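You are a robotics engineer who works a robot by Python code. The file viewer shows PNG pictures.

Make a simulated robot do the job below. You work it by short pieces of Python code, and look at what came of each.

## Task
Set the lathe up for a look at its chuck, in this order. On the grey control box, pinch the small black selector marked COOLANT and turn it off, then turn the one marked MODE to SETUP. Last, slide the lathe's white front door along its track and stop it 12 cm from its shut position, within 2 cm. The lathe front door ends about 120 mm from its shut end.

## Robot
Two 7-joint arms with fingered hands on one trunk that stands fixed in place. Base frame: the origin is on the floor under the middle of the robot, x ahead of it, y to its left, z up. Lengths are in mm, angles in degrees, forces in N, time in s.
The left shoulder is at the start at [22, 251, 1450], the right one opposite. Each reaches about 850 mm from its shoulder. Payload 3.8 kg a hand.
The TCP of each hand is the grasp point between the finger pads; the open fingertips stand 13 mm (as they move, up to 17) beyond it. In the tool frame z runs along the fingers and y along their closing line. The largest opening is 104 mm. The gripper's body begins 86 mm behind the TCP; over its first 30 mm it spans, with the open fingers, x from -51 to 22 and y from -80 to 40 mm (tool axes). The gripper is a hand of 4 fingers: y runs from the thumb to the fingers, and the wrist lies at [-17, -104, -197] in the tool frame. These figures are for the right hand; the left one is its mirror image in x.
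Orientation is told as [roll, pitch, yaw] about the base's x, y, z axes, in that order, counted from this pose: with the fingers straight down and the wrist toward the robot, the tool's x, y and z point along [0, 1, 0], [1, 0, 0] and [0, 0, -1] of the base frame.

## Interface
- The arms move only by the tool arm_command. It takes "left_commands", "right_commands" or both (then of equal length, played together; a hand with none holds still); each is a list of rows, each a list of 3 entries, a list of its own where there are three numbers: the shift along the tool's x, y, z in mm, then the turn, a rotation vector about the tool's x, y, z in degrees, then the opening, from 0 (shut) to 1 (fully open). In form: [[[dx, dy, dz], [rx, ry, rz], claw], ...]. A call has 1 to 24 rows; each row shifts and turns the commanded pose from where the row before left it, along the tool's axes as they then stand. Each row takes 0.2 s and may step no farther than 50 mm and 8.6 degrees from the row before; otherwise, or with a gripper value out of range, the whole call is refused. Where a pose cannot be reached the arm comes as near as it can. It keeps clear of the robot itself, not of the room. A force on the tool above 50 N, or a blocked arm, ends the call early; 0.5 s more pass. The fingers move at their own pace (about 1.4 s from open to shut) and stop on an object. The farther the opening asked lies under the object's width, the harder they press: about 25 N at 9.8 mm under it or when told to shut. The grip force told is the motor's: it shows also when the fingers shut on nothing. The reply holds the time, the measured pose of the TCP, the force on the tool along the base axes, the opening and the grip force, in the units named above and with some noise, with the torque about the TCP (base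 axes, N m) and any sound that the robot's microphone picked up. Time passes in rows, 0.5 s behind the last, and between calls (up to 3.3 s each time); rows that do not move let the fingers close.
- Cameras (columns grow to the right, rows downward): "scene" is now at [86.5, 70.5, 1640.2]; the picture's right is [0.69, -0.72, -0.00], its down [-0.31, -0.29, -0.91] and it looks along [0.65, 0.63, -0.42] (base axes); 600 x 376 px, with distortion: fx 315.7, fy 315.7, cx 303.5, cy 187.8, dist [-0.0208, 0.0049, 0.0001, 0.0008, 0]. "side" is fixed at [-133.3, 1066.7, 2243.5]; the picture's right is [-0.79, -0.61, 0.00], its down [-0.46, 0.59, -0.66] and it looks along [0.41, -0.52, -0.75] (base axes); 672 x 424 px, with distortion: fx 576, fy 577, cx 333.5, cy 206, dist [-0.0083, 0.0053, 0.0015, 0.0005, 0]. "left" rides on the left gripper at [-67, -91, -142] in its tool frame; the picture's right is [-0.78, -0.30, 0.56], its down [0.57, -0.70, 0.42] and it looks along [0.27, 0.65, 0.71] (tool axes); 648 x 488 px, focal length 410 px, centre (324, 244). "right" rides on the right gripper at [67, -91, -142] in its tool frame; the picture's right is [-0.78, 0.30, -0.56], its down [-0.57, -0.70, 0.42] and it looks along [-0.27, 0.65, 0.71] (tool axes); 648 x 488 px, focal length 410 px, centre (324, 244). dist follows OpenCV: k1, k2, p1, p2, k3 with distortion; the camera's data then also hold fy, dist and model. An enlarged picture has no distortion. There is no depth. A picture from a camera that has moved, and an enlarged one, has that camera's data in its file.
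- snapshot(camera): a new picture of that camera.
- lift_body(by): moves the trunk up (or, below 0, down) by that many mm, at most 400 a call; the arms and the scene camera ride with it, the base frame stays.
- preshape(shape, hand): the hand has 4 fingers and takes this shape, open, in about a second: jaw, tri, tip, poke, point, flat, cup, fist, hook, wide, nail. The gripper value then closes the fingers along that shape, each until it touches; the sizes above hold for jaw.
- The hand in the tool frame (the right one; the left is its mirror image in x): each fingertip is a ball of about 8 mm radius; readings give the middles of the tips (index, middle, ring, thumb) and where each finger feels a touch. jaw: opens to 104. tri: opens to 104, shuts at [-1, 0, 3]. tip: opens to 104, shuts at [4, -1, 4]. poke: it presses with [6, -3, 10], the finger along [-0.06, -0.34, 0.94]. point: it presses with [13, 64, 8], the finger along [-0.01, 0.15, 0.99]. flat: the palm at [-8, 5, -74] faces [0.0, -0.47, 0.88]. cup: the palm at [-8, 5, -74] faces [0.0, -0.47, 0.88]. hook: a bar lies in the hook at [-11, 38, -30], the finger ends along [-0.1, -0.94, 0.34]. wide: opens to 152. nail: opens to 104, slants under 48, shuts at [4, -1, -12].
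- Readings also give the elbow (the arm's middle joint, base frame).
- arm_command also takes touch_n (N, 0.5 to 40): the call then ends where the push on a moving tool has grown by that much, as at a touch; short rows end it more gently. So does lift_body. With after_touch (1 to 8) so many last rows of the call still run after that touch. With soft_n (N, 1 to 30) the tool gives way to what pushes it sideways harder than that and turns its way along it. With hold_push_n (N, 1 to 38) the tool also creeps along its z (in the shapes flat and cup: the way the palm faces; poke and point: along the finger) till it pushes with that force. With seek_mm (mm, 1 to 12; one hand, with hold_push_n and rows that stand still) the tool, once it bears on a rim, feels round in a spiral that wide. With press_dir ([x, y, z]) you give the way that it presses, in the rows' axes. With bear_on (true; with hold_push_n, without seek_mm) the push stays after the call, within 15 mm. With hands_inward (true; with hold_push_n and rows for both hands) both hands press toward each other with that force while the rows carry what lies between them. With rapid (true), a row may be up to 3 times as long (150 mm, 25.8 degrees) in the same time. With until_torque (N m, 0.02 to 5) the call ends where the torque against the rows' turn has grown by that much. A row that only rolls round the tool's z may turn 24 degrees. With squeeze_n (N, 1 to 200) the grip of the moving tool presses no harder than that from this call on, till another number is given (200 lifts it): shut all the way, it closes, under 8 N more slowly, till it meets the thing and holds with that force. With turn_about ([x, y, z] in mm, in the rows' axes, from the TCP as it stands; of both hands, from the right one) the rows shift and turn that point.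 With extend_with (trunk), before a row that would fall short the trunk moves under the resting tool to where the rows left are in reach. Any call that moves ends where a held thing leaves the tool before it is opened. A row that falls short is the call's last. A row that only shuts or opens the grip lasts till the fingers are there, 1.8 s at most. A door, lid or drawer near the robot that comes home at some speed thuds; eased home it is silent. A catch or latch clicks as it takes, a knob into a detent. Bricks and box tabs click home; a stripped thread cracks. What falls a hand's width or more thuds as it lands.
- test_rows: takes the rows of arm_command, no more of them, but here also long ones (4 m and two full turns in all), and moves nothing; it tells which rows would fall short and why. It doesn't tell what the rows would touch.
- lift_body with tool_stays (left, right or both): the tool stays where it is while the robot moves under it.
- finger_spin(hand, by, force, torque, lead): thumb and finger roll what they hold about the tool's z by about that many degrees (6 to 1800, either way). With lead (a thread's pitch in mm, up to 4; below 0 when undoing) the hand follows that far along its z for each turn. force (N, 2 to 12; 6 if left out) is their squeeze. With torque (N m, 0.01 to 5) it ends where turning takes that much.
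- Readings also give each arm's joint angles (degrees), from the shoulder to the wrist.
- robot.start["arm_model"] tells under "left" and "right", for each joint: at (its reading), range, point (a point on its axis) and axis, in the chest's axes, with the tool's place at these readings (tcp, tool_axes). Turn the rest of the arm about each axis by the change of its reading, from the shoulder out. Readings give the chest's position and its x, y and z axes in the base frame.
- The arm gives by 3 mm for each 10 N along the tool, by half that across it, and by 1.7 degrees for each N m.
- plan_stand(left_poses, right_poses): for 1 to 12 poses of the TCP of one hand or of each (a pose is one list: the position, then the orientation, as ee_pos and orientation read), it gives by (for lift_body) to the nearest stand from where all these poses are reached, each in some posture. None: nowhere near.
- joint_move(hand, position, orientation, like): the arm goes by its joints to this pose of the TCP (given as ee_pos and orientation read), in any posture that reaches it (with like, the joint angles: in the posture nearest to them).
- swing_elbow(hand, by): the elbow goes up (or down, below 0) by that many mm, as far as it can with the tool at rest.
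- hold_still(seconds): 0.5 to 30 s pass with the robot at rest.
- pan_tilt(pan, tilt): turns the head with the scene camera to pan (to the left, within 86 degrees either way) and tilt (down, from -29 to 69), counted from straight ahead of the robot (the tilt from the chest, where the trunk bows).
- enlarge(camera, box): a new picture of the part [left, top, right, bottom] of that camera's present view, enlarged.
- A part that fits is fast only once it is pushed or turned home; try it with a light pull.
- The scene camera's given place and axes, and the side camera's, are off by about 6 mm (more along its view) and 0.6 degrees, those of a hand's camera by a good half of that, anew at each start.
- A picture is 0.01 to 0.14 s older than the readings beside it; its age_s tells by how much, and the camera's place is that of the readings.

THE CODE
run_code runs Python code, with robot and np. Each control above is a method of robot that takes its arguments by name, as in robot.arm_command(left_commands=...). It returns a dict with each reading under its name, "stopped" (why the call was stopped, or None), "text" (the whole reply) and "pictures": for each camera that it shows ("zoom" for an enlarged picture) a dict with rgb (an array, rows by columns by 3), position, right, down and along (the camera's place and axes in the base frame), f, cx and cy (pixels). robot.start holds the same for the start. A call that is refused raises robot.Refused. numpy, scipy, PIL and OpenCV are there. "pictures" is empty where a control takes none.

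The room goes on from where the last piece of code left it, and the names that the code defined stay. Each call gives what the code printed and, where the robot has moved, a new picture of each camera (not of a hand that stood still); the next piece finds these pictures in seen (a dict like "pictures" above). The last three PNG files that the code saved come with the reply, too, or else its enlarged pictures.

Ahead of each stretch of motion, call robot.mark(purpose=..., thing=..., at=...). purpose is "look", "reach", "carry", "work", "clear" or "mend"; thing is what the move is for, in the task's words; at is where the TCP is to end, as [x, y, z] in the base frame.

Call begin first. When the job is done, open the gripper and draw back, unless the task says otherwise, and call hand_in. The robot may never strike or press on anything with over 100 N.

Request:
begin()

```text
The code runs in /workdir/runs/start0.
time: 0.0
left_ee_pos: [337.3, 493.7, 1417.8]
left_orientation: [-0.1, 0.1, -0.1]
left_ft_force: [0.4, 0.4, -0.1]
left_wrist_torque: [0.02, -0.02, -0.02]
left_width: 103.5
left_gripper_force: 0.1
left_shape: jaw
left_fingertips: [[-11.7, 59.4, 3.3], [11.2, 60.0, 4.5], [35.0, 60.7, -0.4], [-0.3, -59.3, 1.7]]
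left_joint angles: [-11.3, 77.9, 56.2, 118.1, 86.1, -99.8, 18.1]
left_elbow: [29.2, 567.9, 1402.9]
right_ee_pos: [454.7, 76.8, 1499.8]
right_orientation: [-0.1, 0.0, 0.2]
right_ft_force: [-0.2, 0.5, 0.7]
right_wrist_torque: [-0.02, -0.05, -0.02]
right_width: 103.6
right_gripper_force: 0.0
right_shape: jaw
right_fingertips: [[12.0, 58.4, 2.4], [-11.0, 60.0, 3.9], [-34.8, 58.7, 0.2], [0.3, -59.9, 0.7]]
right_joint angles: [126.1, 1.4, -87.9, 80.4, -91.5, 91.8, -101.0]
right_elbow: [284.0, -232.2, 1638.7]
trunk travel left (down, up): [-600.0, 156.0]
chest position: [5.4, 2.5, 1449.8]
chest axes: [[1.0, 0.0004, -0.0078], [-0.0004, 1.0, -0.0018], [0.0078, 0.0018, 1.0]]
head pan, tilt: [43.8, 24.9]
at 0 s; pictures: scene, right, left, side
```

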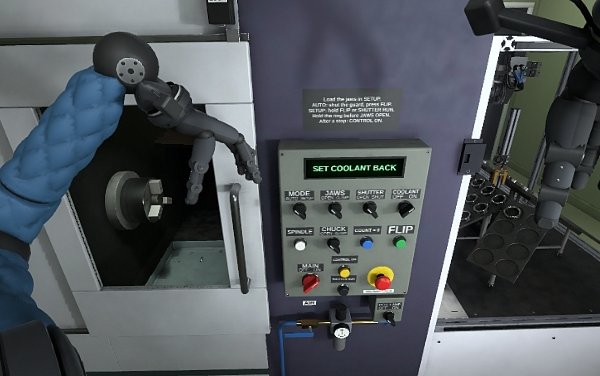

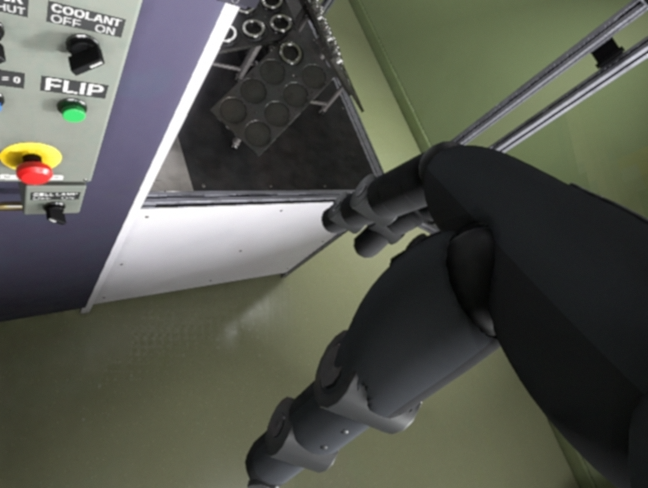

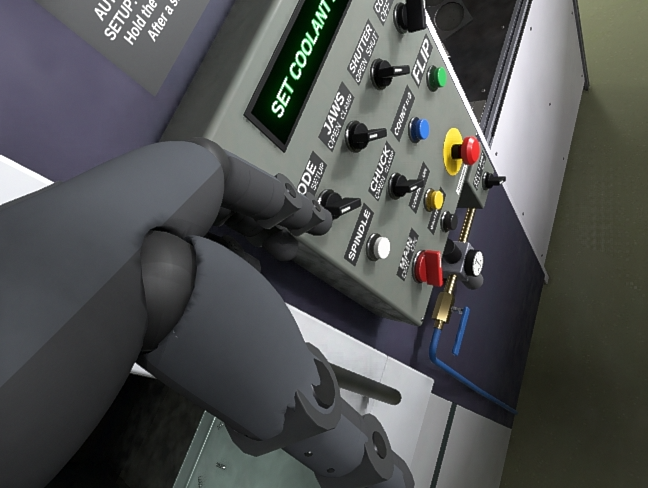

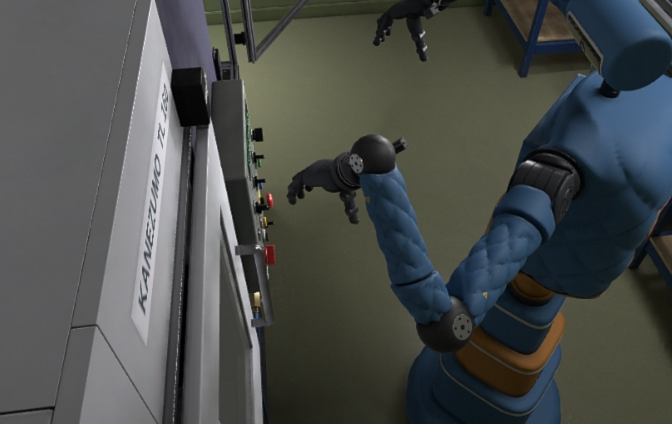

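```python
import numpy as np, json
from PIL import Image
print(robot.start.keys())
for k,v in robot.start['pictures'].items():
    print(k,{a:(b if a!='rgb' else b.shape) for a,b in v.items()})
print(robot.start['arm_model'])
P={}
r=robot.enlarge(camera='scene',box=[270,130,440,340]); P['z1']=r['pictures']['zoom']
print({a:(b if a!='rgb' else b.shape) for a,b in P['z1'].items()})
r=robot.enlarge(camera='scene',box=[280,175,430,260]); P['z2']=r['pictures']['zoom']
r=robot.enlarge(camera='scene',box=[290,80,420,150]); P['z3']=r['pictures']['zoom']
```

```text
dict_keys(['stopped', 'text', 'time', 'left_ee_pos', 'left_orientation', 'left_ft_force', 'left_wrist_torque', 'left_width', 'left_gripper_force', 'left_shape', 'left_fingertips', 'left_joint angles', 'left_elbow', 'right_ee_pos', 'right_orientation', 'right_ft_force', 'right_wrist_torque', 'right_width', 'right_gripper_force', 'right_shape', 'right_fingertips', 'right_joint angles', 'right_elbow', 'trunk travel left (down, up)', 'chest position', 'chest axes', 'head pan, tilt', 'pictures', 'arm_model'])
scene {'position': array([  86.5,   70.5, 1640.2]), 'right': array([ 6.923e-01, -7.216e-01, -1.000e-04]), 'down': array([-0.3059, -0.2933, -0.9058]), 'along': array([ 0.6536,  0.6271, -0.4237]), 'f': 315.7, 'cx': 303.5, 'cy': 187.8, 'fy': 315.7, 'dist': array([-0.0208,  0.0049,  0.0001,  0.0008,  0.    ]), 'model': 'radial', 'age_s': 0.023, 'rgb': (376, 600, 3)}
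right {'position': array([ 362.3,  145.4, 1643.9]), 'right': array([ 0.2993, -0.7757,  0.5557]), 'down': array([-0.7006, -0.5739, -0.4239]), 'along': array([ 0.6477, -0.2625, -0.7153]), 'f': 410.3, 'cx': 324.0, 'cy': 244.0, 'age_s': 0.04, 'rgb': (488, 648, 3)}
left {'position': array([ 247.3,  427.3, 1559.4]), 'right': array([-0.297 , -0.7762, -0.556 ]), 'down': array([-0.7008,  0.5727, -0.4251]), 'along': array([ 0.6485,  0.2634, -0.7141]), 'f': 410.3, 'cx': 324.0, 'cy': 244.0, 'age_s': 0.045, 'rgb': (488, 648, 3)}
side {'position': array([-133.3, 1066.7, 2243.5]), 'right': array([-0.7894, -0.6139,  0.    ]), 'down': array([-0.4591,  0.5903, -0.6639]), 'along': array([ 0.4076, -0.5241, -0.7478]), 'f': 576.0, 'cx': 333.5, 'cy': 206.0, 'fy': 577.0, 'dist': array([-0.0083,  0.0053,  0.0015,  0.0005,  0.    ]), 'model': 'radial', 'age_s': 0.111, 'rgb': (424, 672, 3)}
{'left': {'at': [-11.3, 77.92, 56.23, 118.08, 86.15, -99.8, 18.07], 'range': [[-66.0, 170.0], [-23.0, 147.0], [-147.0, 147.0], [2.0, 144.0], [-164.0, 164.0], [-115.0, 115.0], [-172.0, 172.0]], 'point': [[17.0, 179.0, 1.2], [17.0, 248.0, 1.3], [13.0, 342.6, -18.4], [24.7, 568.5, -43.9], [94.3, 567.1, 27.5], [223.6, 504.7, 170.0], [257.1, 504.8, 126.4]], 'axis': [[0.0, -1.0, -0.0018], [0.981, 0.0004, -0.1938], [0.0406, -0.9782, 0.2036], [0.7101, -0.1151, -0.6946], [-0.6393, 0.308, -0.7046], [-0.2467, -0.95, -0.1915], [-0.6089, -0.0018, 0.7932]], 'slides': [False, False, False, False, False, False, False], 'tcp': [329.8, 488.4, -25.6], 'tool_axes': [[0.0006, 1.0, 0.0028], [1.0, -0.0007, 0.0089], [0.0089, 0.0028, -1.0]]}, 'right': {'at': [126.13, 1.37, -87.88, 80.39, -91.53, 91.77, -101.05], 'range': [[-66.0, 170.0], [-23.0, 147.0], [-147.0, 147.0], [2.0, 144.0], [-164.0, 164.0], [-115.0, 115.0], [-172.0, 172.0]],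 'point': [[17.0, -184.3, 0.5], [17.0, -253.3, 0.4], [94.9, -255.7, 57.5], [276.8, -231.8, 192.3], [312.9, -144.1, 223.0], [339.7, 54.4, 252.1], [373.1, 54.5, 208.4]], 'axis': [[0.0, -1.0, -0.0018], [0.5913, 0.0015, -0.8065], [0.8062, -0.0251, 0.5911], [-0.5916, -0.0384, 0.8053], [0.1322, 0.9807, 0.1439], [-0.7792, 0.1925, -0.5964], [0.6083, 0.003, -0.7937]], 'slides': [False, False, False, False, False, False, False], 'tcp': [445.7, 71.8, 56.5], 'tool_axes': [[-0.0011, 1.0, 0.0029], [1.0, 0.0011, 0.0081], [0.0081, 0.0029, -1.0]]}}
{'position': array([  86.5,   70.5, 1640.2]), 'right': array([ 6.923e-01, -7.216e-01, -1.000e-04]), 'down': array([-0.3059, -0.2933, -0.9058]), 'along': array([ 0.6536,  0.6271, -0.4237]), 'f': 562.5, 'cx': 207.6, 'cy': 103.3, 'age_s': 0.023, 'rgb': (377, 600, 3)}
at 0 s; pictures: 002_zoom.png, 003_zoom.png, 004_zoom.png
```

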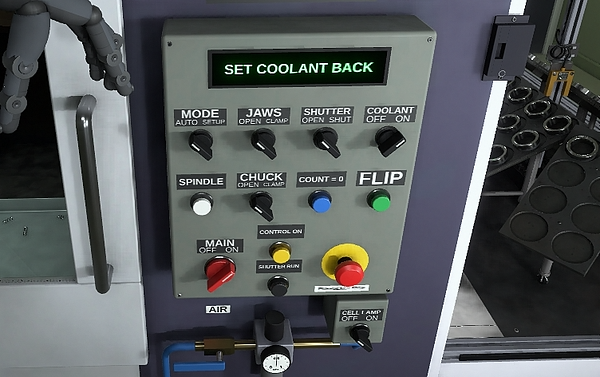

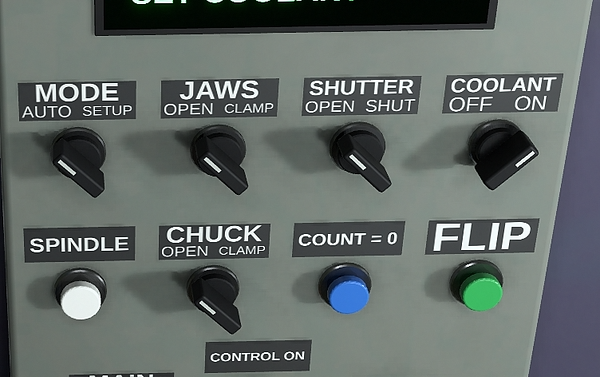

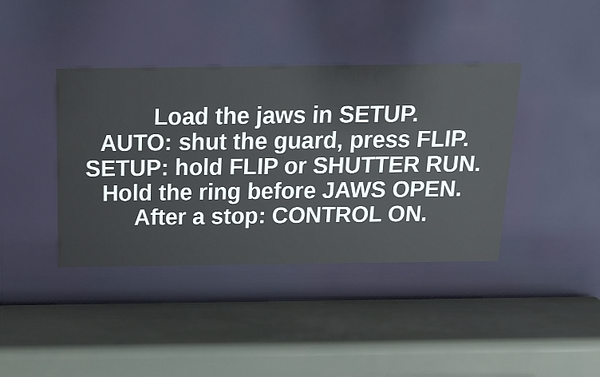

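```python
import cv2
from scipy.spatial.transform import Rotation as Rot
def save(p,name,scale=1):
    im=Image.fromarray(p['rgb'].astype(np.uint8))
    if scale!=1: im=im.resize((int(im.width*scale),int(im.height*scale)),Image.LANCZOS)
    im.save(name)
def zoom(cam,box,key,scale=1.5):
    r=robot.enlarge(camera=cam,box=box); P[key]=r['pictures']['zoom']; 
    print(key,{a:(np.round(b,4) if a not in('rgb','model') else getattr(b,'shape',b)) for a,b in P[key].items()})
    return P[key]
def ray(p,u,v):
    x=(u-p['cx'])/p['f']; y=(v-p['cy'])/p.get('fy',p['f'])
    if 'dist' in p:
        K=np.array([[p['f'],0,p['cx']],[0,p.get('fy',p['f']),p['cy']],[0,0,1.]])
        x,y=cv2.undistortPoints(np.array([[[u,v]]],float),K,np.array(p['dist'],float))[0,0]
    d=np.array(p['along'])+x*np.array(p['right'])+y*np.array(p['down'])
    return np.array(p['position'],float),d/np.linalg.norm(d)
def proj(p,X):
    d=np.array(X,float)-p['position']
    c=np.array([d@p['right'],d@p['down'],d@p['along']])
    if 'dist' in p:
        K=np.array([[p['f'],0,p['cx']],[0,p.get('fy',p['f']),p['cy']],[0,0,1.]])
        return cv2.projectPoints(c[None],np.zeros(3),np.zeros(3),K,np.array(p['dist'],float))[0][0,0]
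    return np.array([p['cx']+p['f']*c[0]/c[2],p['cy']+p.get('fy',p['f'])*c[1]/c[2]])
def tri(*obs):
    A=np.zeros((3,3));b=np.zeros(3);R=[]
    for p,u,v in obs:
        o,d=ray(p,u,v);M=np.eye(3)-np.outer(d,d);A+=M;b+=M@o;R.append((o,M))
    X=np.linalg.solve(A,b)
    return X,[round(float(np.linalg.norm(M@(X-o))),1) for o,M in R]
S=robot.start['pictures']
zoom('left',[300,0,520,300],'L1')
zoom('right',[0,0,160,230],'R1')
zoom('side',[200,70,320,340],'S1')
```

```text
L1 {'position': array([ 247.3,  427.3, 1559.4]), 'right': array([-0.297 , -0.7762, -0.556 ]), 'down': array([-0.7008,  0.5727, -0.4251]), 'along': array([ 0.6485,  0.2634, -0.7141]), 'f': np.float64(667.5), 'cx': np.float64(184.1), 'cy': np.float64(396.9), 'age_s': np.float64(0.045), 'rgb': (488, 648, 3)}
R1 {'position': array([ 362.3,  145.4, 1643.9]), 'right': array([ 0.2993, -0.7757,  0.5557]), 'down': array([-0.7006, -0.5739, -0.4239]), 'along': array([ 0.6477, -0.2625, -0.7153]), 'f': np.float64(870.6), 'cx': np.float64(687.4), 'cy': np.float64(517.7), 'age_s': np.float64(0.04), 'rgb': (488, 648, 3)}
S1 {'position': array([-133.3, 1066.7, 2243.5]), 'right': array([-0.7894, -0.6139,  0.    ]), 'down': array([-0.4591,  0.5903, -0.6639]), 'along': array([ 0.4076, -0.5241, -0.7478]), 'f': np.float64(901.7), 'cx': np.float64(451.2), 'cy': np.float64(212.9), 'age_s': np.float64(0.111), 'rgb': (422, 672, 3)}
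at 0 s; pictures: 005_zoom.png, 006_zoom.png, 007_zoom.png
```

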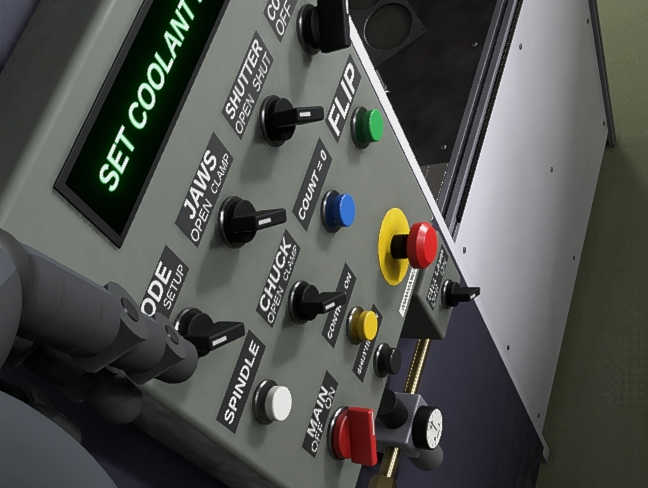

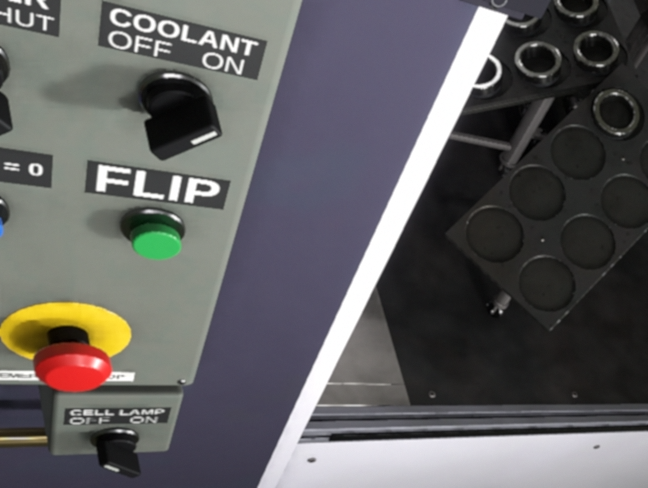

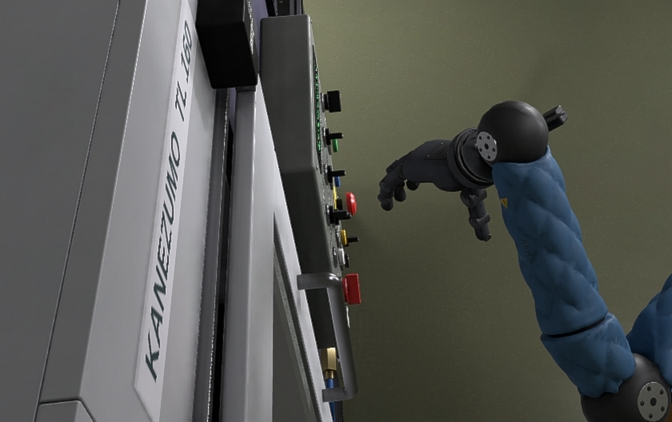

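```python
zoom('scene',[385,185,430,225],'zC')
zoom('right',[40,10,130,130],'RC')
zoom('left',[300,110,400,230],'LM')
```

```text
zC {'position': array([  86.5,   70.5, 1640.2]), 'right': array([ 6.923e-01, -7.216e-01, -1.000e-04]), 'down': array([-0.3059, -0.2933, -0.9058]), 'along': array([ 0.6536,  0.6271, -0.4237]), 'f': np.float64(2960.3), 'cx': np.float64(-677.1), 'cy': np.float64(26.4), 'age_s': np.float64(0.023), 'rgb': (377, 600, 3)}
RC {'position': array([ 362.3,  145.4, 1643.9]), 'right': array([ 0.2993, -0.7757,  0.5557]), 'down': array([-0.7006, -0.5739, -0.4239]), 'along': array([ 0.6477, -0.2625, -0.7153]), 'f': np.float64(1668.7), 'cx': np.float64(1295.9), 'cy': np.float64(951.6), 'age_s': np.float64(0.04), 'rgb': (488, 648, 3)}
LM {'position': array([ 247.3,  427.3, 1559.4]), 'right': array([-0.297 , -0.7762, -0.556 ]), 'down': array([-0.7008,  0.5727, -0.4251]), 'along': array([ 0.6485,  0.2634, -0.7141]), 'f': np.float64(1668.7), 'cx': np.float64(218.3), 'cy': np.float64(544.9), 'age_s': np.float64(0.045), 'rgb': (488, 648, 3)}
at 0 s; pictures: 008_zoom.png, 009_zoom.png, 010_zoom.png
```

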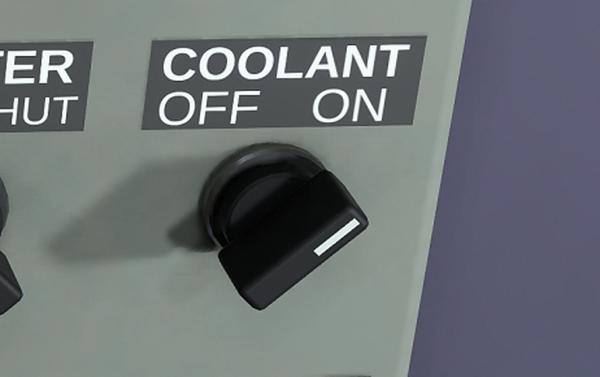

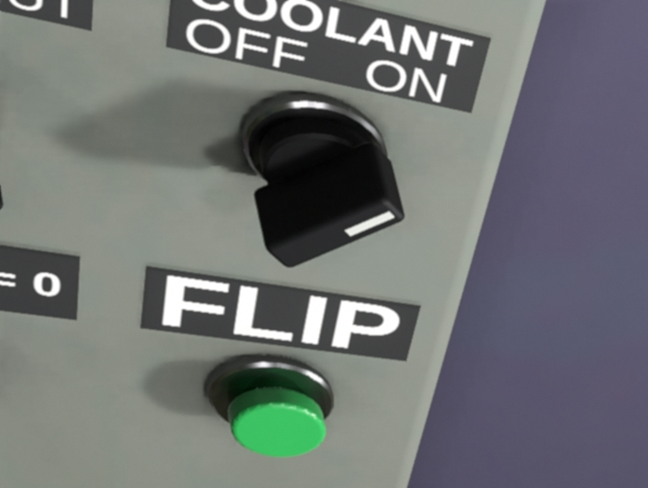

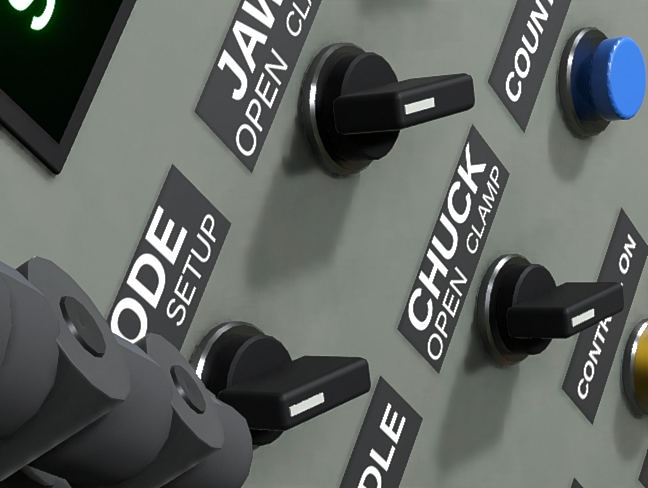

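```python
zoom('scene',[278,185,323,225],'zM')
zoom('side',[225,115,295,215],'SC')
zoom('left',[360,0,460,100],'LC')
```

```text
zM {'position': array([  86.5,   70.5, 1640.2]), 'right': array([ 6.923e-01, -7.216e-01, -1.000e-04]), 'down': array([-0.3059, -0.2933, -0.9058]), 'along': array([ 0.6536,  0.6271, -0.4237]), 'f': np.float64(2966.5), 'cx': np.float64(328.1), 'cy': np.float64(26.5), 'age_s': np.float64(0.023), 'rgb': (377, 600, 3)}
SC {'position': array([-133.3, 1066.7, 2243.5]), 'right': array([-0.7894, -0.6139,  0.    ]), 'down': array([-0.4591,  0.5903, -0.6639]), 'along': array([ 0.4076, -0.5241, -0.7478]), 'f': np.float64(2433.6), 'cx': np.float64(646.8), 'cy': np.float64(384.2), 'age_s': np.float64(0.111), 'rgb': (422, 672, 3)}
LC {'position': array([ 247.3,  427.3, 1559.4]), 'right': array([-0.297 , -0.7762, -0.556 ]), 'down': array([-0.7008,  0.5727, -0.4251]), 'along': array([ 0.6485,  0.2634, -0.7141]), 'f': np.float64(2002.4), 'cx': np.float64(-95.7), 'cy': np.float64(1190.7), 'age_s': np.float64(0.045), 'rgb': (488, 648, 3)}
at 0 s; pictures: 011_zoom.png, 012_zoom.png, 013_zoom.png
```

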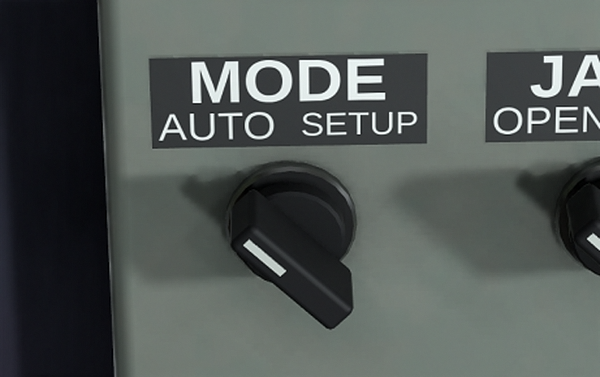

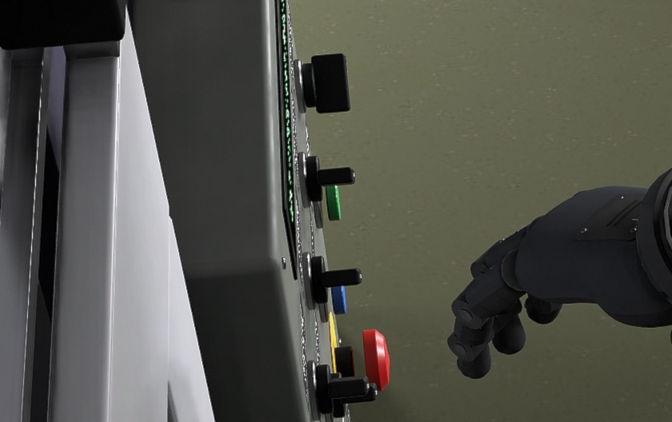

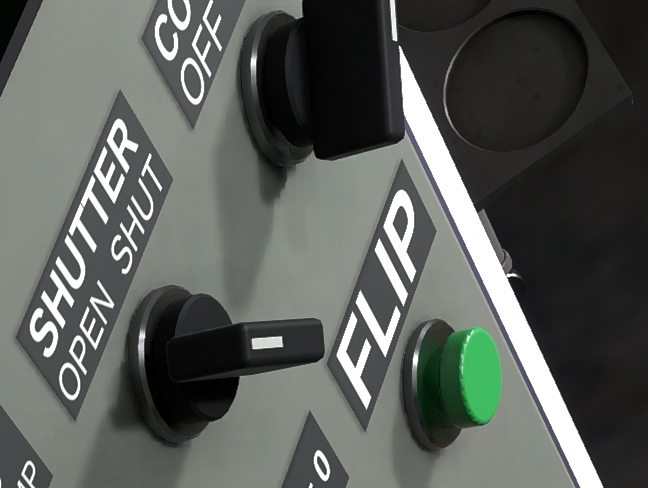

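```python
pts={}
def T(n,*o):
    X,e=tri(*[(P[k],u,v) for k,u,v in o]); pts[n]=X; print(n,np.round(X,1),e)
T('flipTL',('LC',327,365),('RC',146,266),('z2',430,219))
T('flipBL',('LC',364,430),('RC',140,328),('z2',426,255))
T('flipTR',('LC',402,160),('RC',420,305),('z2',538,218))
T('flipBR',('LC',436,230),('RC',407,360),('z2',531,254))
T('coolBL',('LC',193,128),('RC',166,46),('zC',141,130))
T('coolTL',('LC',141,37),('zC',152,41))
T('coolBR',('RC',472,112),('zC',413,125))
T('coolTR',('RC',490,38),('zC',427,36))
T('modeTR',('LM',173,164),('zM',428,53))
T('modeBR',('LM',231,224),('zM',427,143))
T('jawsTL',('LM',195,110),('zM',486,52))
T('jawsBL',('LM',251,171),('zM',485,142))
T('modeWin',('LM',323,398),('zM',282,273))
T('modeWout',('LM',291,412),('zM',247,243))
T('coolWin',('LC',394,41),('RC',347,233),('zC',317,252))
T('coolWout',('RC',393,215),('zC',357,222))
T('green',('LC',480,376),('RC',279,429),('z2',482,291))
T('blue',('LM',628,78),('z2',348,296))
T('green2',('LC',480,376),('RC',279,429))
T('coolWin2',('LC',394,41),('RC',347,233))
```

```text
flipTL [ 671.9  362.2 1248.1] [5.8, 2.2, 3.7]
flipBL [ 672.2  362.1 1224.3] [5.0, 2.4, 2.7]
flipTR [ 715.8  316.7 1249. ] [5.8, 2.7, 3.3]
flipBR [ 716.2  316.8 1225.2] [5.2, 3.3, 2.3]
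coolBL [ 671.8  362.4 1317.7] [4.6, 2.2, 3.0]
coolTL [ 667.2  362.1 1342.5] [3.4, 3.4]
coolBR [ 715.1  315.7 1322.5] [0.8, 0.8]
coolTR [ 713.1  315.1 1346.6] [1.0, 1.0]
modeTR [ 548.1  483.3 1341.2] [2.9, 2.9]
modeBR [ 548.1  483.3 1317.8] [2.8, 2.8]
jawsTL [ 557.1  473.1 1341.8] [2.7, 2.7]
jawsBL [ 557.5  473.2 1318.4] [2.6, 2.6]
modeWin [ 502.8  487.  1300.3] [2.7, 2.7]
modeWout [ 497.6  492.9 1308. ] [2.7, 2.7]
coolWin [ 674.8  317.2 1300.5] [5.1, 2.0, 3.3]
coolWout [ 680.8  311.  1311.8] [1.0, 1.0]
green [ 683.7  329.8 1207.1] [6.5, 2.6, 4.0]
blue [ 623.3  384.4 1208.4] [4.1, 4.1]
green2 [ 686.6  329.8 1201.3] [4.2, 4.2]
coolWin2 [ 677.1  317.  1296.7] [3.3, 3.3]
at 0 s; pictures: none, as the robot has not moved
```

```python
zoom('scene',[190,170,290,310],'zH')
zoom('scene',[180,0,290,100],'zT')
zoom('side',[215,225,295,345],'SH')
```

```text
zH {'position': array([  86.5,   70.5, 1640.2]), 'right': array([ 6.923e-01, -7.216e-01, -1.000e-04]), 'down': array([-0.3059, -0.2933, -0.9058]), 'along': array([ 0.6536,  0.6271, -0.4237]), 'f': np.float64(844.5), 'cx': np.float64(470.7), 'cy': np.float64(47.7), 'age_s': np.float64(0.023), 'rgb': (377, 600, 3)}
zT {'position': array([  86.5,   70.5, 1640.2]), 'right': array([ 6.923e-01, -7.216e-01, -1.000e-04]), 'down': array([-0.3059, -0.2933, -0.9058]), 'along': array([ 0.6536,  0.6271, -0.4237]), 'f': np.float64(1168.2), 'cx': np.float64(556.0), 'cy': np.float64(702.0), 'age_s': np.float64(0.023), 'rgb': (377, 600, 3)}
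SH {'position': array([-133.3, 1066.7, 2243.5]), 'right': array([-0.7894, -0.6139,  0.    ]), 'down': array([-0.4591,  0.5903, -0.6639]), 'along': array([ 0.4076, -0.5241, -0.7478]), 'f': np.float64(2030.6), 'cx': np.float64(612.8), 'cy': np.float64(-66.8), 'age_s': np.float64(0.111), 'rgb': (422, 672, 3)}
at 0 s; pictures: 014_zoom.png, 015_zoom.png, 016_zoom.png
```

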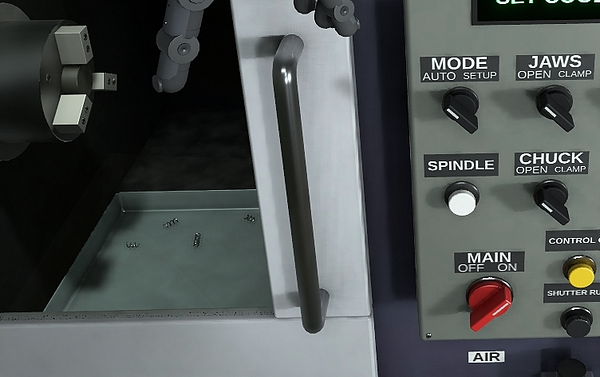

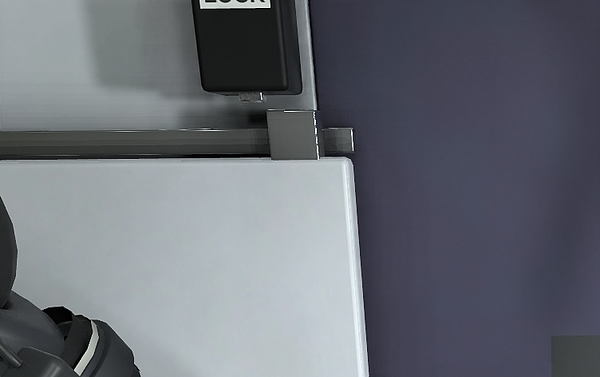

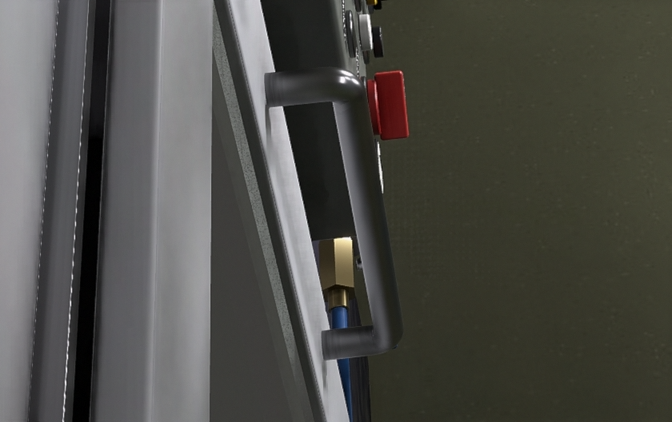

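```python
zoom('scene',[180,270,310,370],'zB')
zoom('left',[320,320,520,470],'LH')
zoom('scene',[0,0,300,376],'zD')
```

```text
zB {'position': array([  86.5,   70.5, 1640.2]), 'right': array([ 6.923e-01, -7.216e-01, -1.000e-04]), 'down': array([-0.3059, -0.2933, -0.9058]), 'along': array([ 0.6536,  0.6271, -0.4237]), 'f': np.float64(1170.1), 'cx': np.float64(519.2), 'cy': np.float64(-305.2), 'age_s': np.float64(0.023), 'rgb': (377, 600, 3)}
LH {'position': array([ 247.3,  427.3, 1559.4]), 'right': array([-0.297 , -0.7762, -0.556 ]), 'down': array([-0.7008,  0.5727, -0.4251]), 'along': array([ 0.6485,  0.2634, -0.7141]), 'f': np.float64(1329.5), 'cx': np.float64(13.0), 'cy': np.float64(-245.2), 'age_s': np.float64(0.045), 'rgb': (488, 648, 3)}
zD {'position': array([  86.5,   70.5, 1640.2]), 'right': array([ 6.923e-01, -7.216e-01, -1.000e-04]), 'down': array([-0.3059, -0.2933, -0.9058]), 'along': array([ 0.6536,  0.6271, -0.4237]), 'f': np.float64(309.7), 'cx': np.float64(306.6), 'cy': np.float64(188.0), 'age_s': np.float64(0.023), 'rgb': (377, 600, 3)}
at 0 s; pictures: 017_zoom.png, 018_zoom.png, 019_zoom.png
```

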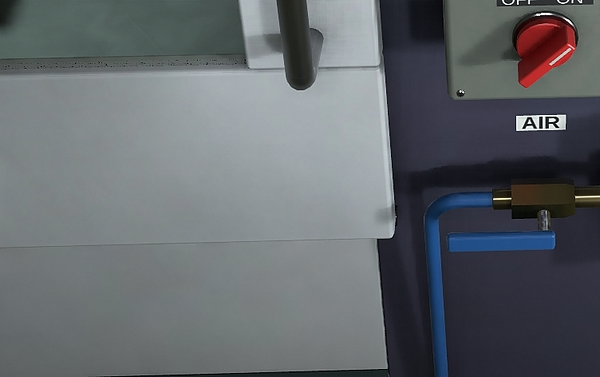

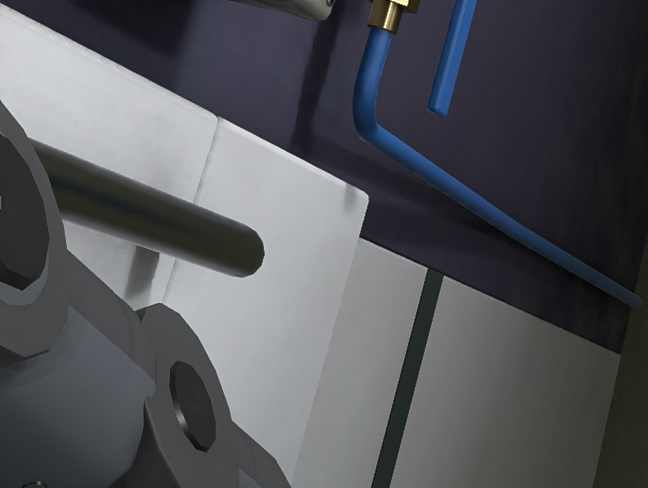

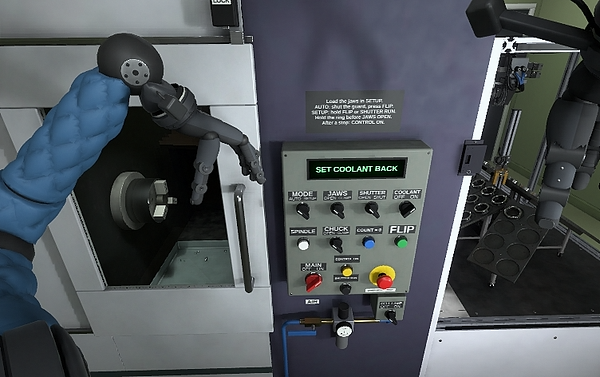

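```python
from scipy.optimize import least_squares
OBS={
'flipTL':[('LC',327,365),('RC',146,266),('z2',430,219)],
'flipBL':[('LC',364,430),('RC',140,328),('z2',426,255)],
'flipTR':[('LC',402,160),('RC',420,305),('z2',538,218)],
'flipBR':[('LC',436,230),('RC',407,360),('z2',531,254)],
'coolBL':[('LC',193,128),('RC',166,46),('zC',141,130)],
'coolTL':[('LC',141,37),('zC',152,41)],
'coolBR':[('RC',472,112),('zC',413,125)],
'coolTR':[('RC',490,38),('zC',427,36)],
'modeTR':[('LM',173,164),('zM',428,53)],
'modeBR':[('LM',231,224),('zM',427,143)],
'jawsTL':[('LM',195,110),('zM',486,52)],
'jawsBL':[('LM',251,171),('zM',485,142)],
'shutBR':[('LC',173,179),('zC',83,131),('RC',91,29)],
'shutTR':[('LC',120,90),('zC',93,41)],
'modeWin':[('LM',323,398),('zM',282,273)],
'modeWout':[('LM',291,412),('zM',247,243)],
'coolWin':[('LC',394,41),('RC',347,233),('zC',317,252)],
'coolWout':[('RC',393,215),('zC',357,222)],
'green':[('LC',480,376),('RC',279,429),('z2',482,291),('SC',339,202)],
'blue':[('LM',628,78),('z2',348,296)],
'estop':[('L1',428,245),('R1',73,371),('z1',349,275),('SC',385,358)],
'doorBR':[('LH',367,197),('zB',394,236)],
'doorSeam':[('LH',219,118),('zB',382,67)],
'lowR':[('LH',443,275),('zB',387,370)],
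'hTop':[('SH',350,88),('zH',286,62)],
'hBot':[('SH',386,336),('zH',312,321),('LH',240,251)],
'hTopBase':[('SH',267,89),('zH',292,47)],
'hBotBase':[('SH',325,346),('zH',317,300)],
'screwBR':[('R1',182,381),('z1',392,291)],
}
camof={'L':'left','R':'right','z':'scene','S':'side'}
cams=['scene','side','left','right']; sig={'scene':(5,.5),'side':(5,.5),'left':(3,.3),'right':(3,.3)}
def corr(p,c):
    q=dict(p);R=Rot.from_rotvec(np.radians(c[3:])).as_matrix()
    q['position']=np.array(p['position'])+c[:3]
    for k in('right','down','along'): q[k]=R@np.array(p[k])
    return q
names=list(OBS)
X0=np.array([tri(*[(P[k],u,v) for k,u,v in OBS[n]])[0] for n in names])
loose={'hTop':4,'hBot':4,'hTopBase':5,'hBotBase':5,'green':2,'estop':2,'blue':2}
def res(x):
    C={c:x[6*i:6*i+6] for i,c in enumerate(cams)};X=x[24:].reshape(-1,3);r=[]
    for c in cams: r+=list(C[c][:3]/sig[c][0])+list(C[c][3:]/sig[c][1])
    for n,Xi in zip(names,X):
        for k,u,v in OBS[n]:
            r+=list((proj(corr(P[k],C[camof[k[0]]]),Xi)-[u,v])/(1.2*loose.get(n,1)))
    return np.array(r)
s=least_squares(res,np.r_[np.zeros(24),X0.ravel()],loss='soft_l1')
CC={c:s.x[6*i:6*i+6] for i,c in enumerate(cams)}
print({c:np.round(v,2) for c,v in CC.items()}, s.cost)
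for n,X in zip(names,s.x[24:].reshape(-1,3)): pts[n]=X; print(n,np.round(X,1))
pl=np.array([pts[n] for n in names[:14]]); c=pl.mean(0); U,Sv,Vt=np.linalg.svd(pl-c); print(Vt,Sv,np.round((pl-c)@Vt[2],1))
```

```text
{'scene': array([-1.48, -5.91, -1.52,  0.39,  0.34,  0.11]), 'side': array([ 2.74, -0.68,  0.47,  0.05, -0.33,  0.01]), 'left': array([ 1.47,  1.34, -1.13,  0.02, -0.36,  0.19]), 'right': array([-2.01,  0.4 ,  1.61, -0.21,  0.24, -0.06])} 19.437901378045186
flipTL [ 674.7  364.  1243.2]
flipBL [ 674.4  363.8 1220.4]
flipTR [ 719.8  318.  1243.9]
flipBR [ 720.2  317.8 1220.7]
coolBL [ 674.7  364.  1314. ]
coolTL [ 674.6  364.1 1337.7]
coolBR [ 720.6  317.8 1314.1]
coolTR [ 718.9  317.3 1338.5]
modeTR [ 553.2  486.8 1336.8]
modeBR [ 553.3  486.9 1313.1]
jawsTL [ 562.3  476.5 1337.5]
jawsBL [ 562.8  476.7 1313.7]
shutBR [ 665.1  374.1 1313.7]
shutTR [ 665.   374.2 1337.3]
modeWin [ 507.5  490.7 1295.2]
modeWout [ 502.2  496.6 1303.1]
coolWin [ 678.3  318.6 1296.2]
coolWout [ 684.8  312.6 1303.9]
green [ 687.5  331.3 1201. ]
blue [ 630.2  387.1 1201.3]
estop [ 650.3  344.8 1095.6]
doorBR [491.1 605.1 848. ]
doorSeam [ 492.   605.  1023.5]
lowR [489.6 629.8 662.1]
hTop [ 421.2  607.9 1332.5]
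hBot [ 425.3  608.7 1057.4]
hTopBase [ 454.8  638.3 1331.6]
hBotBase [ 452.2  638.2 1052.1]
screwBR [ 725.   317.6 1032.9]
[[-0.68180961  0.68973405  0.24372649]
 [ 0.17037919 -0.17428498  0.96984312]
 [ 0.71141169  0.70277428  0.00131284]] [346.11458873 145.37657741   1.61514918] [ 0.1 -0.2 -0.1 -0.   0.2  0.2  0.4 -1.1  0.1  0.2 -0.6 -0.2  0.5  0.5]
at 0 s; pictures: none, as the robot has not moved
```

```python
th=np.arctan2(0.70277,0.71141)
n_=np.array([np.cos(th),np.sin(th),0]); r_=np.array([np.sin(th),-np.cos(th),0]); up=np.array([0,0,1.])
B=np.array([r_,n_,up])
def toP(X): return B@np.array(X,float)
def fromP(q): return B.T@np.array(q,float)
for n in names: print(n,np.round(toP(pts[n]),1))
def cp(k): return corr(P[k],CC[camof[k[0]]])
def onplane(p,u,v,d):
    o,dr=ray(p,u,v); t=(d-o@n_)/(dr@n_); return toP(o+t*dr)
D0=735.8
Df=toP(pts['coolWin'])[1]
print('blade face corners COOL')
for uv in [(369,222),(261,310),(247,298),(356,207)]: print(np.round(onplane(cp('zC'),*uv,Df),1))
for uv in [(404,215),(291,267),(272,254),(388,198)]: print(np.round(onplane(cp('RC'),*uv,Df),1))
print('ring COOL')
for uv in [(270,142),(199,215)]: print(np.round(onplane(cp('zC'),*uv,D0-1),1))
for uv in [(305,91),(240,143),(386,145)]: print(np.round(onplane(cp('RC'),*uv,D0-1),1))
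print('mode face')
for uv in [(231,241),(331,330),(347,312),(251,226)]: print(np.round(onplane(cp('zM'),*uv,Df),1))
print('ring MODE')
for uv in [(290,160),(225,220),(357,220)]: print(np.round(onplane(cp('zM'),*uv,D0-1),1))
print('side')
for uv in [(314,57),(350,57),(352,108),(317,112)]:
    o,dr=ray(cp('SC'),*uv); t=(1294-o[2])/dr[2]; print(np.round(toP(o+t*dr),1))
for k in ['left','right']:
    print(k,np.round(toP(robot.start[k+'_ee_pos'])),np.round(toP(robot.start[k+'_elbow'])))
```

```text
flipTL [ 215.2  735.8 1243.2]
flipBL [ 215.1  735.5 1220.4]
flipTR [ 279.6  735.6 1243.9]
flipBR [ 280.   735.7 1220.7]
coolBL [ 215.2  735.8 1314. ]
coolTL [ 215.1  735.8 1337.7]
coolBR [ 280.3  736.  1314.1]
coolTR [ 279.5  734.4 1338.5]
modeTR [  42.5  735.7 1336.8]
modeBR [  42.4  735.8 1313.1]
jawsTL [  56.2  734.9 1337.5]
jawsBL [  56.4  735.4 1313.7]
shutBR [ 201.2  736.1 1313.7]
shutTR [ 201.1  736.1 1337.3]
modeWin [   7.6  705.9 1295.2]
modeWout [-4.0000e-01  7.0630e+02  1.3031e+03]
coolWin [ 250.   706.4 1296.2]
coolWout [ 258.9  706.9 1303.9]
green [ 247.5  721.9 1201. ]
blue [ 167.5  720.4 1201.3]
estop [ 211.7  705.  1095.6]
doorBR [-85.3 774.6 848. ]
doorSeam [ -84.6  775.2 1023.5]
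lowR [-104.   790.9  662.1]
hTop [-136.5  726.9 1332.5]
hBot [-134.1  730.3 1057.4]
hTopBase [-134.5  772.1 1331.6]
hBotBase [-136.2  770.2 1052.1]
screwBR [ 283.6  739.  1032.9]
blade face corners COOL
[ 261.4  706.4 1304.3]
[ 239.1  706.4 1281. ]
[ 235.4  706.4 1284.3]
[ 257.8  706.4 1308.3]
[ 261.2  706.4 1304.9]
[ 239.5  706.4 1281.5]
[ 235.1  706.4 1284.9]
[ 257.   706.4 1309.3]
ring COOL
[ 246.1  734.8 1310.7]
[ 231.3  734.8 1291.1]
[ 243.4  734.8 1310.5]
[ 231.7  734.8 1290.7]
[ 262.7  734.8 1299.1]
mode face
[  -4.1  706.4 1303.7]
[  18.8  706.4 1279.4]
[  22.6  706.4 1284.2]
[6.0000e-01 7.0640e+02 1.3075e+03]
ring MODE
[   9.7  734.8 1309.7]
[  -6.2  734.8 1293.6]
[  25.6  734.8 1293.1]
side
[ 276.6  727.  1294. ]
[ 273.9  705.7 1294. ]
[ 228.3  706.2 1294. ]
[ 227.4  726.6 1294. ]
left [-114.  587. 1418.] [-383.  420. 1403.]
right [ 265.  377. 1500.] [ 365.   39. 1639.]
at 0 s; pictures: none, as the robot has not moved
```

```python
R0=np.array([[0,1,0],[1,0,0],[0,0,-1.]]).T
def Rof(o): return Rot.from_euler('xyz',o,degrees=True).as_matrix()@R0
def ori(R): return Rot.from_matrix(R@R0.T).as_euler('xyz',degrees=True)
def Rphi(phi):
    p=np.radians(phi); y=np.cos(p)*r_+np.sin(p)*up; return np.array([np.cross(y,n_),y,n_]).T
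AM=robot.start['arm_model']['left']
chp=np.array(robot.start['chest position']); chR=np.array(robot.start['chest axes']).T
def fk(q):
    R=np.eye(3);t=np.zeros(3);J=[]
    for i in range(7):
        ax=np.array(AM['axis'][i]);ax=ax/np.linalg.norm(ax);p=np.array(AM['point'][i])
        J.append(chp+chR@(R@p+t))
        Ri=Rot.from_rotvec(ax*np.radians(q[i]-AM['at'][i])).as_matrix()
        t=t+R@(p-Ri@p);R=R@Ri
    return chp+chR@(R@np.array(AM['tcp'])+t),chR@R@np.array(AM['tool_axes']).T,J
rg=np.array(AM['range'])
def ik(p,R,q0,w=0.02):
    def f(q):
        a,b,_=fk(q); return np.r_[a-p,np.degrees(Rot.from_matrix(b@R.T).as_rotvec())*3,(q-q0)*w]
    s=least_squares(f,np.clip(q0,rg[:,0]+.1,rg[:,1]-.1),bounds=(rg[:,0],rg[:,1])); return s.x,np.linalg.norm(s.fun[:6])
q=np.array(robot.start['left_joint angles']); print(fk(q)[0],ori(fk(q)[1]))
def interp(p0,Ra,p1,Rb,n):
    rv=Rot.from_matrix(Ra.T@Rb).as_rotvec()
    return [(p0+(p1-p0)*k/n,Ra@Rot.from_rotvec(rv*k/n).as_matrix()) for k in range(1,n+1)]
p=np.array(robot.start['left_ee_pos']);R=Rof(robot.start['left_orientation'])
way=[((248,650,1294),-45),((248,710,1294),-45),((248,710,1294),45),((248,670,1294),45),((9.5,670,1294),45),((9.5,710,1294),45),((9.5,710,1294),-45),((9.5,670,1294),-45),((-135,670,1270),0),((-135,730,1270),0),((-255,730,1270),0)]
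for w,ph in way:
    print('angle',round(np.degrees(Rot.from_matrix(R.T@Rphi(ph)).magnitude())),end=' ')
    for pp,RR in interp(p,R,fromP(w),Rphi(ph),8): q,e=ik(pp,RR,q)
    p,R=pp,RR
    J=fk(q)[2]
    print(w,ph,np.round(q),round(e,1),'elbow',np.round(toP(J[3])),'wrist',np.round(toP(J[5])))
```

```text
[ 334.84815014  491.0410418  1420.51747529] [ 0.06466565 -0.05137138  0.02828296]
angle 120 (248, 650, 1294) -45 [-66. 147.  46. 104.  29. -61. -12.] 14.7 elbow [ -88.  492. 1545.] wrist [ 166.  461. 1390.]
angle 0 (248, 710, 1294) -45 [-66. 147.  43.  94.  30. -51. -14.] 14.3 elbow [ -88.  493. 1544.] wrist [ 167.  519. 1390.]
angle 90 (248, 710, 1294) 45 [-66. 147.  26. 100. -17. -79.  97.] 62.2 elbow [ -94.  496. 1538.] wrist [ 102.  519. 1313.]
angle 0 (248, 670, 1294) 45 [-66. 147.  28. 107. -17. -84.  93.] 61.7 elbow [ -93.  496. 1538.] wrist [ 101.  485. 1311.]
angle 0 (9.5, 670, 1294) 45 [ -66.  133.    3.  119.  -35. -115.  103.] 0.9 elbow [-177.  509. 1513.] wrist [ -77.  474. 1233.]
angle 0 (9.5, 710, 1294) 45 [ -66.  135.    2.  112.  -32. -110.  109.] 0.0 elbow [-170.  509. 1516.] wrist [ -76.  513. 1232.]
angle 90 (9.5, 710, 1294) -45 [-36. 147. -11. 123.  -4. -50.  32.] 0.0 elbow [-164.  447. 1649.] wrist [ -53.  514. 1380.]
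angle 0 (9.5, 670, 1294) -45 [-34. 147. -10. 131.  -2. -56.  29.] 0.0 elbow [-167.  443. 1654.] wrist [ -53.  474. 1380.]
angle 45 (-135, 670, 1270) 0 [-16. 117. -50. 126. -61. -76.  73.] 0.0 elbow [-336.  439. 1568.] wrist [-239.  473. 1287.]
angle 0 (-135, 730, 1270) 0 [-17. 114. -43. 114. -61. -67.  79.] 0.0 elbow [-339.  443. 1554.] wrist [-239.  533. 1287.]
angle 0 (-255, 730, 1270) 0 [-16. 118. -63. 104. -72. -79.  99.] 0.0 elbow [-340.  436. 1569.] wrist [-359.  533. 1287.]
at 0 s; pictures: none, as the robot has not moved
```

```python
rng=np.random.default_rng(0)
def margin(q): return np.min(np.minimum(q-rg[:,0],rg[:,1]-q))
def sols(w,ph,N=40):
    out=[]
    for i in range(N):
        q0=rng.uniform(rg[:,0],rg[:,1]); q,e=ik(fromP(w),Rphi(ph),q0,w=0.005)
        if e<1: out.append(q)
    return out
for w,ph in [((248,710,1294),-45),((248,710,1294),45),((248,710,1294),135),((9.5,710,1294),45),((9.5,710,1294),-45),((-135,730,1270),0),((-135,730,1270),180)]:
    o=sols(w,ph); o.sort(key=lambda q:fk(q)[2][3][2])
    print(w,ph,len(o))
    for q in o[::max(1,len(o)//7)]: print('   ',np.round(q),round(margin(q)),np.round(toP(fk(q)[2][3])))
```

```text
(248, 710, 1294) -45 14
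    [ 39.   4.  -8.  90. 164.  68.  74.] 0 [ -16.  364. 1218.]
    [  40.    9.  -14.   90.  -13.  -70. -100.] 32 [ -35.  385. 1224.]
    [ 43. -23.  22.  90. 151.  57.  43.] 0 [  76.  269. 1246.]
    [  76.   40.  -81.   90. -164.   68.  131.] 0 [-113.  506. 1389.]
    [  76.   40.  -81.   90. -164.   68.  131.] 0 [-113.  506. 1389.]
    [  86.   40.  -96.   90. -160.   66.  140.] 4 [-109.  510. 1426.]
    [  99.   37. -115.   90. -154.   61.  151.] 10 [ -96.  508. 1478.]
(248, 710, 1294) 45 34
    [  26.   -3.    2.   82. -126.  -16.   66.] 20 [ -37.  299. 1172.]
    [  27.  -10.   12.   82. -164.  -11.   96.] 0 [  -9.  274. 1178.]
    [ 28. -15.  18.  82. -15.  11. -58.] 8 [   8.  262. 1184.]
    [ 28. -15.  18.  82. 163. -11. 124.] 1 [  10.  261. 1185.]
    [ 30. -21.  27.  82. -51.  15. -30.] 2 [  35.  245. 1199.]
    [ 32. -23.  30.  82. -58.  17. -25.] 0 [  43.  241. 1205.]
    [ 48.  35. -63.  82. -65. -63.  59.] 52 [-129.  461. 1274.]
    [ 57.  38. -77.  82. -58. -70.  63.] 45 [-125.  479. 1306.]
    [  96.   25. -144.   82.  -19.  -94.   93.] 3 [ -37.  490. 1454.]
(248, 710, 1294) 135 27
    [  57.  -10.    0.   20. -122.  -89.  156.] 13 [  77.  351. 1302.]
    [ 57. -10.  -1.  20.  59.  89. -24.] 13 [  77.  352. 1302.]
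    [ 59.  -4. -38.  20.  97.  96. -26.] 18 [  69.  366. 1305.]
    [  68.  -10. -147.    2.   27.  -95.  165.] 0 [  85.  343. 1307.]
    [ 60. -17.  43.  20.  15.  84. -18.] 6 [  89.  340. 1310.]
    [ 67. -11. 109.   2. -49.  94. -14.] 0 [  68.  375. 1316.]
    [ 69. -20. 105.  20. 136. -87. 172.] 0 [  99.  341. 1332.]
    [  75.   -5. -147.   20. -151.  104.  -10.] 0 [  81.  376. 1343.]
    [  75.   -5. -147.   20. -151.  104.  -10.] 0 [  81.  376. 1343.]
(9.5, 710, 1294) 45 24
    [  0.   9.  24. 112. -75.   4.  34.] 32 [-187.  254. 1134.]
    [ -1.  11.  22. 112. 161.  -1. 160.] 3 [-201.  259. 1136.]
    [ -1.  12.  22. 112.   0.   1. -39.] 32 [-203.  260. 1137.]
    [ -5.  25.  12. 112. -89. -15.  60.] 32 [-265.  293. 1160.]
    [ 16.  73. -46. 112. -67. -68.  75.] 32 [-343.  440. 1347.]
    [ 49.  77. -86. 112. -62. -77.  80.] 32 [-327.  463. 1387.]
    [  91.   73. -135.  112.  -56.  -87.   86.] 12 [-297.  486. 1431.]
    [  98.   -5.  144.  112.   29. -111.  170.] 2 [  74.  413. 1470.]
(9.5, 710, 1294) -45 19
    [  10.   33.   11.  123.   15.  -73. -106.] 21 [-238.  372. 1193.]
    [  39.  -20.   49.  123.   -3.  -81. -172.] 0 [  48.  281. 1221.]
    [   8.   52.    1.  123. -163.   68.   95.] 1 [-306.  410. 1259.]
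    [ 27.  79. -35. 123.  17. -59. -54.] 21 [-345.  452. 1390.]
    [  98.   83. -112.  123.   15.  -56.  -40.] 21 [-339.  463. 1449.]
    [-66.  99.  50. 123.  14. -55. -37.] 0 [-336.  465. 1462.]
    [-41. 107.  20. 123.  12. -53. -25.] 21 [-319.  470. 1509.]
    [111. -23. 127. 123. 162.  66. -66.] 0 [ 116.  329. 1544.]
    [129.  -4. 147. 123. -16. -58.  84.] 0 [  29.  378. 1633.]
    [-36. 147. -11. 123.  -4. -50.  32.] 0 [-164.  447. 1649.]
(-135, 730, 1270) 0 30
    [  28.   -1.   73.  114.   54.  -80. -151.] 21 [ -68.  319. 1168.]
    [  42.   -4.   84.  114. -134.   92.   19.] 19 [ -14.  352. 1211.]
    [-36.  46.  37. 114.  36.  -8. -70.] 30 [-410.  289. 1266.]
    [-41.  50.  37. 114. -10.  -6. -21.] 25 [-423.  298. 1291.]
    [-42.  52.  37. 114. -26.  -7.  -4.] 24 [-427.  301. 1299.]
    [ -66.   66.   44.  114.  112.   23. -129.] 0 [-444.  339. 1387.]
    [103.  16. 130. 114. 164. 112. -49.] 0 [ -32.  485. 1496.]
    [-59. 147. -41. 114. 143. 101. -72.] 0 [-134.  494. 1564.]
(-135, 730, 1270) 180 28
    [  8.  11.  17. 107. -69. -70. 151.] 21 [-166.  291. 1142.]
    [ 24. -16.  44. 107. -88. -37. 142.] 7 [ -13.  247. 1169.]
    [   6.   48.  -13.  107.  -44. -103.  172.] 0 [-293.  392. 1232.]
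    [  24.   66.  -45.  107.  -22. -115. -168.] 0 [-309.  450. 1321.]
    [104.  -6. 147. 107.  76. -58. -82.] 0 [  75.  406. 1502.]
    [ -66.  133.   12.  107. -143.  107.   67.] 0 [-174.  509. 1514.]
    [ -64.  147.   -1.  107.   50.  -97. -102.] 0 [-107.  498. 1540.]
at 0 s; pictures: none, as the robot has not moved
```

```python
def rows_from(p,R,poses,claws):
    rows=[]
    for (pp,RR),c in zip(poses,claws):
        rows.append([list(map(float,R.T@(pp-p))),list(map(float,np.degrees(Rot.from_matrix(R.T@RR).as_rotvec()))),float(c)])
        p,R=pp,RR
    return rows
p=np.array(robot.start['left_ee_pos']);R=Rof(robot.start['left_orientation'])
poses=[(fromP(w),Rphi(ph)) for w,ph in way]
r=robot.test_rows(left_commands=rows_from(p,R,poses,[.4]*len(poses)))
print(r['text'])
print({k:v for k,v in r.items() if k not in('text','pictures')})
print(robot.plan_stand(left_poses=[list(map(float,pp))+list(map(float,ori(RR))) for pp,RR in poses])['text'])
```

```text
left hand would fall short: row 1, 2, 3, 4, 5 (row 1: joint 1, 2 at its end (1 is at the shoulder); short by 25.0 mm and 7.0 degrees; another posture of the arm reaches the last pose; with extend_with the robot looks for a place from which the rows are in reach)
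left fingertips at the last pose, as now bent (base frame): [[383.0, 653.0, 1260.0], [384.0, 653.0, 1283.0], [381.0, 650.0, 1307.0], [298.0, 736.0, 1272.0]]
{'stopped': None, 'left hand would fall short': 'row 1, 2, 3, 4, 5 (row 1: joint 1, 2 at its end (1 is at the shoulder); short by 25.0 mm and 7.0 degrees; another posture of the arm reaches the last pose; with extend_with the robot looks for a place from which the rows are in reach)', 'left fingertips at the last pose, as now bent (base frame)': [[383.0, 653.0, 1260.0], [384.0, 653.0, 1283.0], [381.0, 650.0, 1307.0], [298.0, 736.0, 1272.0]]}
by: 0.0
at 0 s; pictures: scene, side
```

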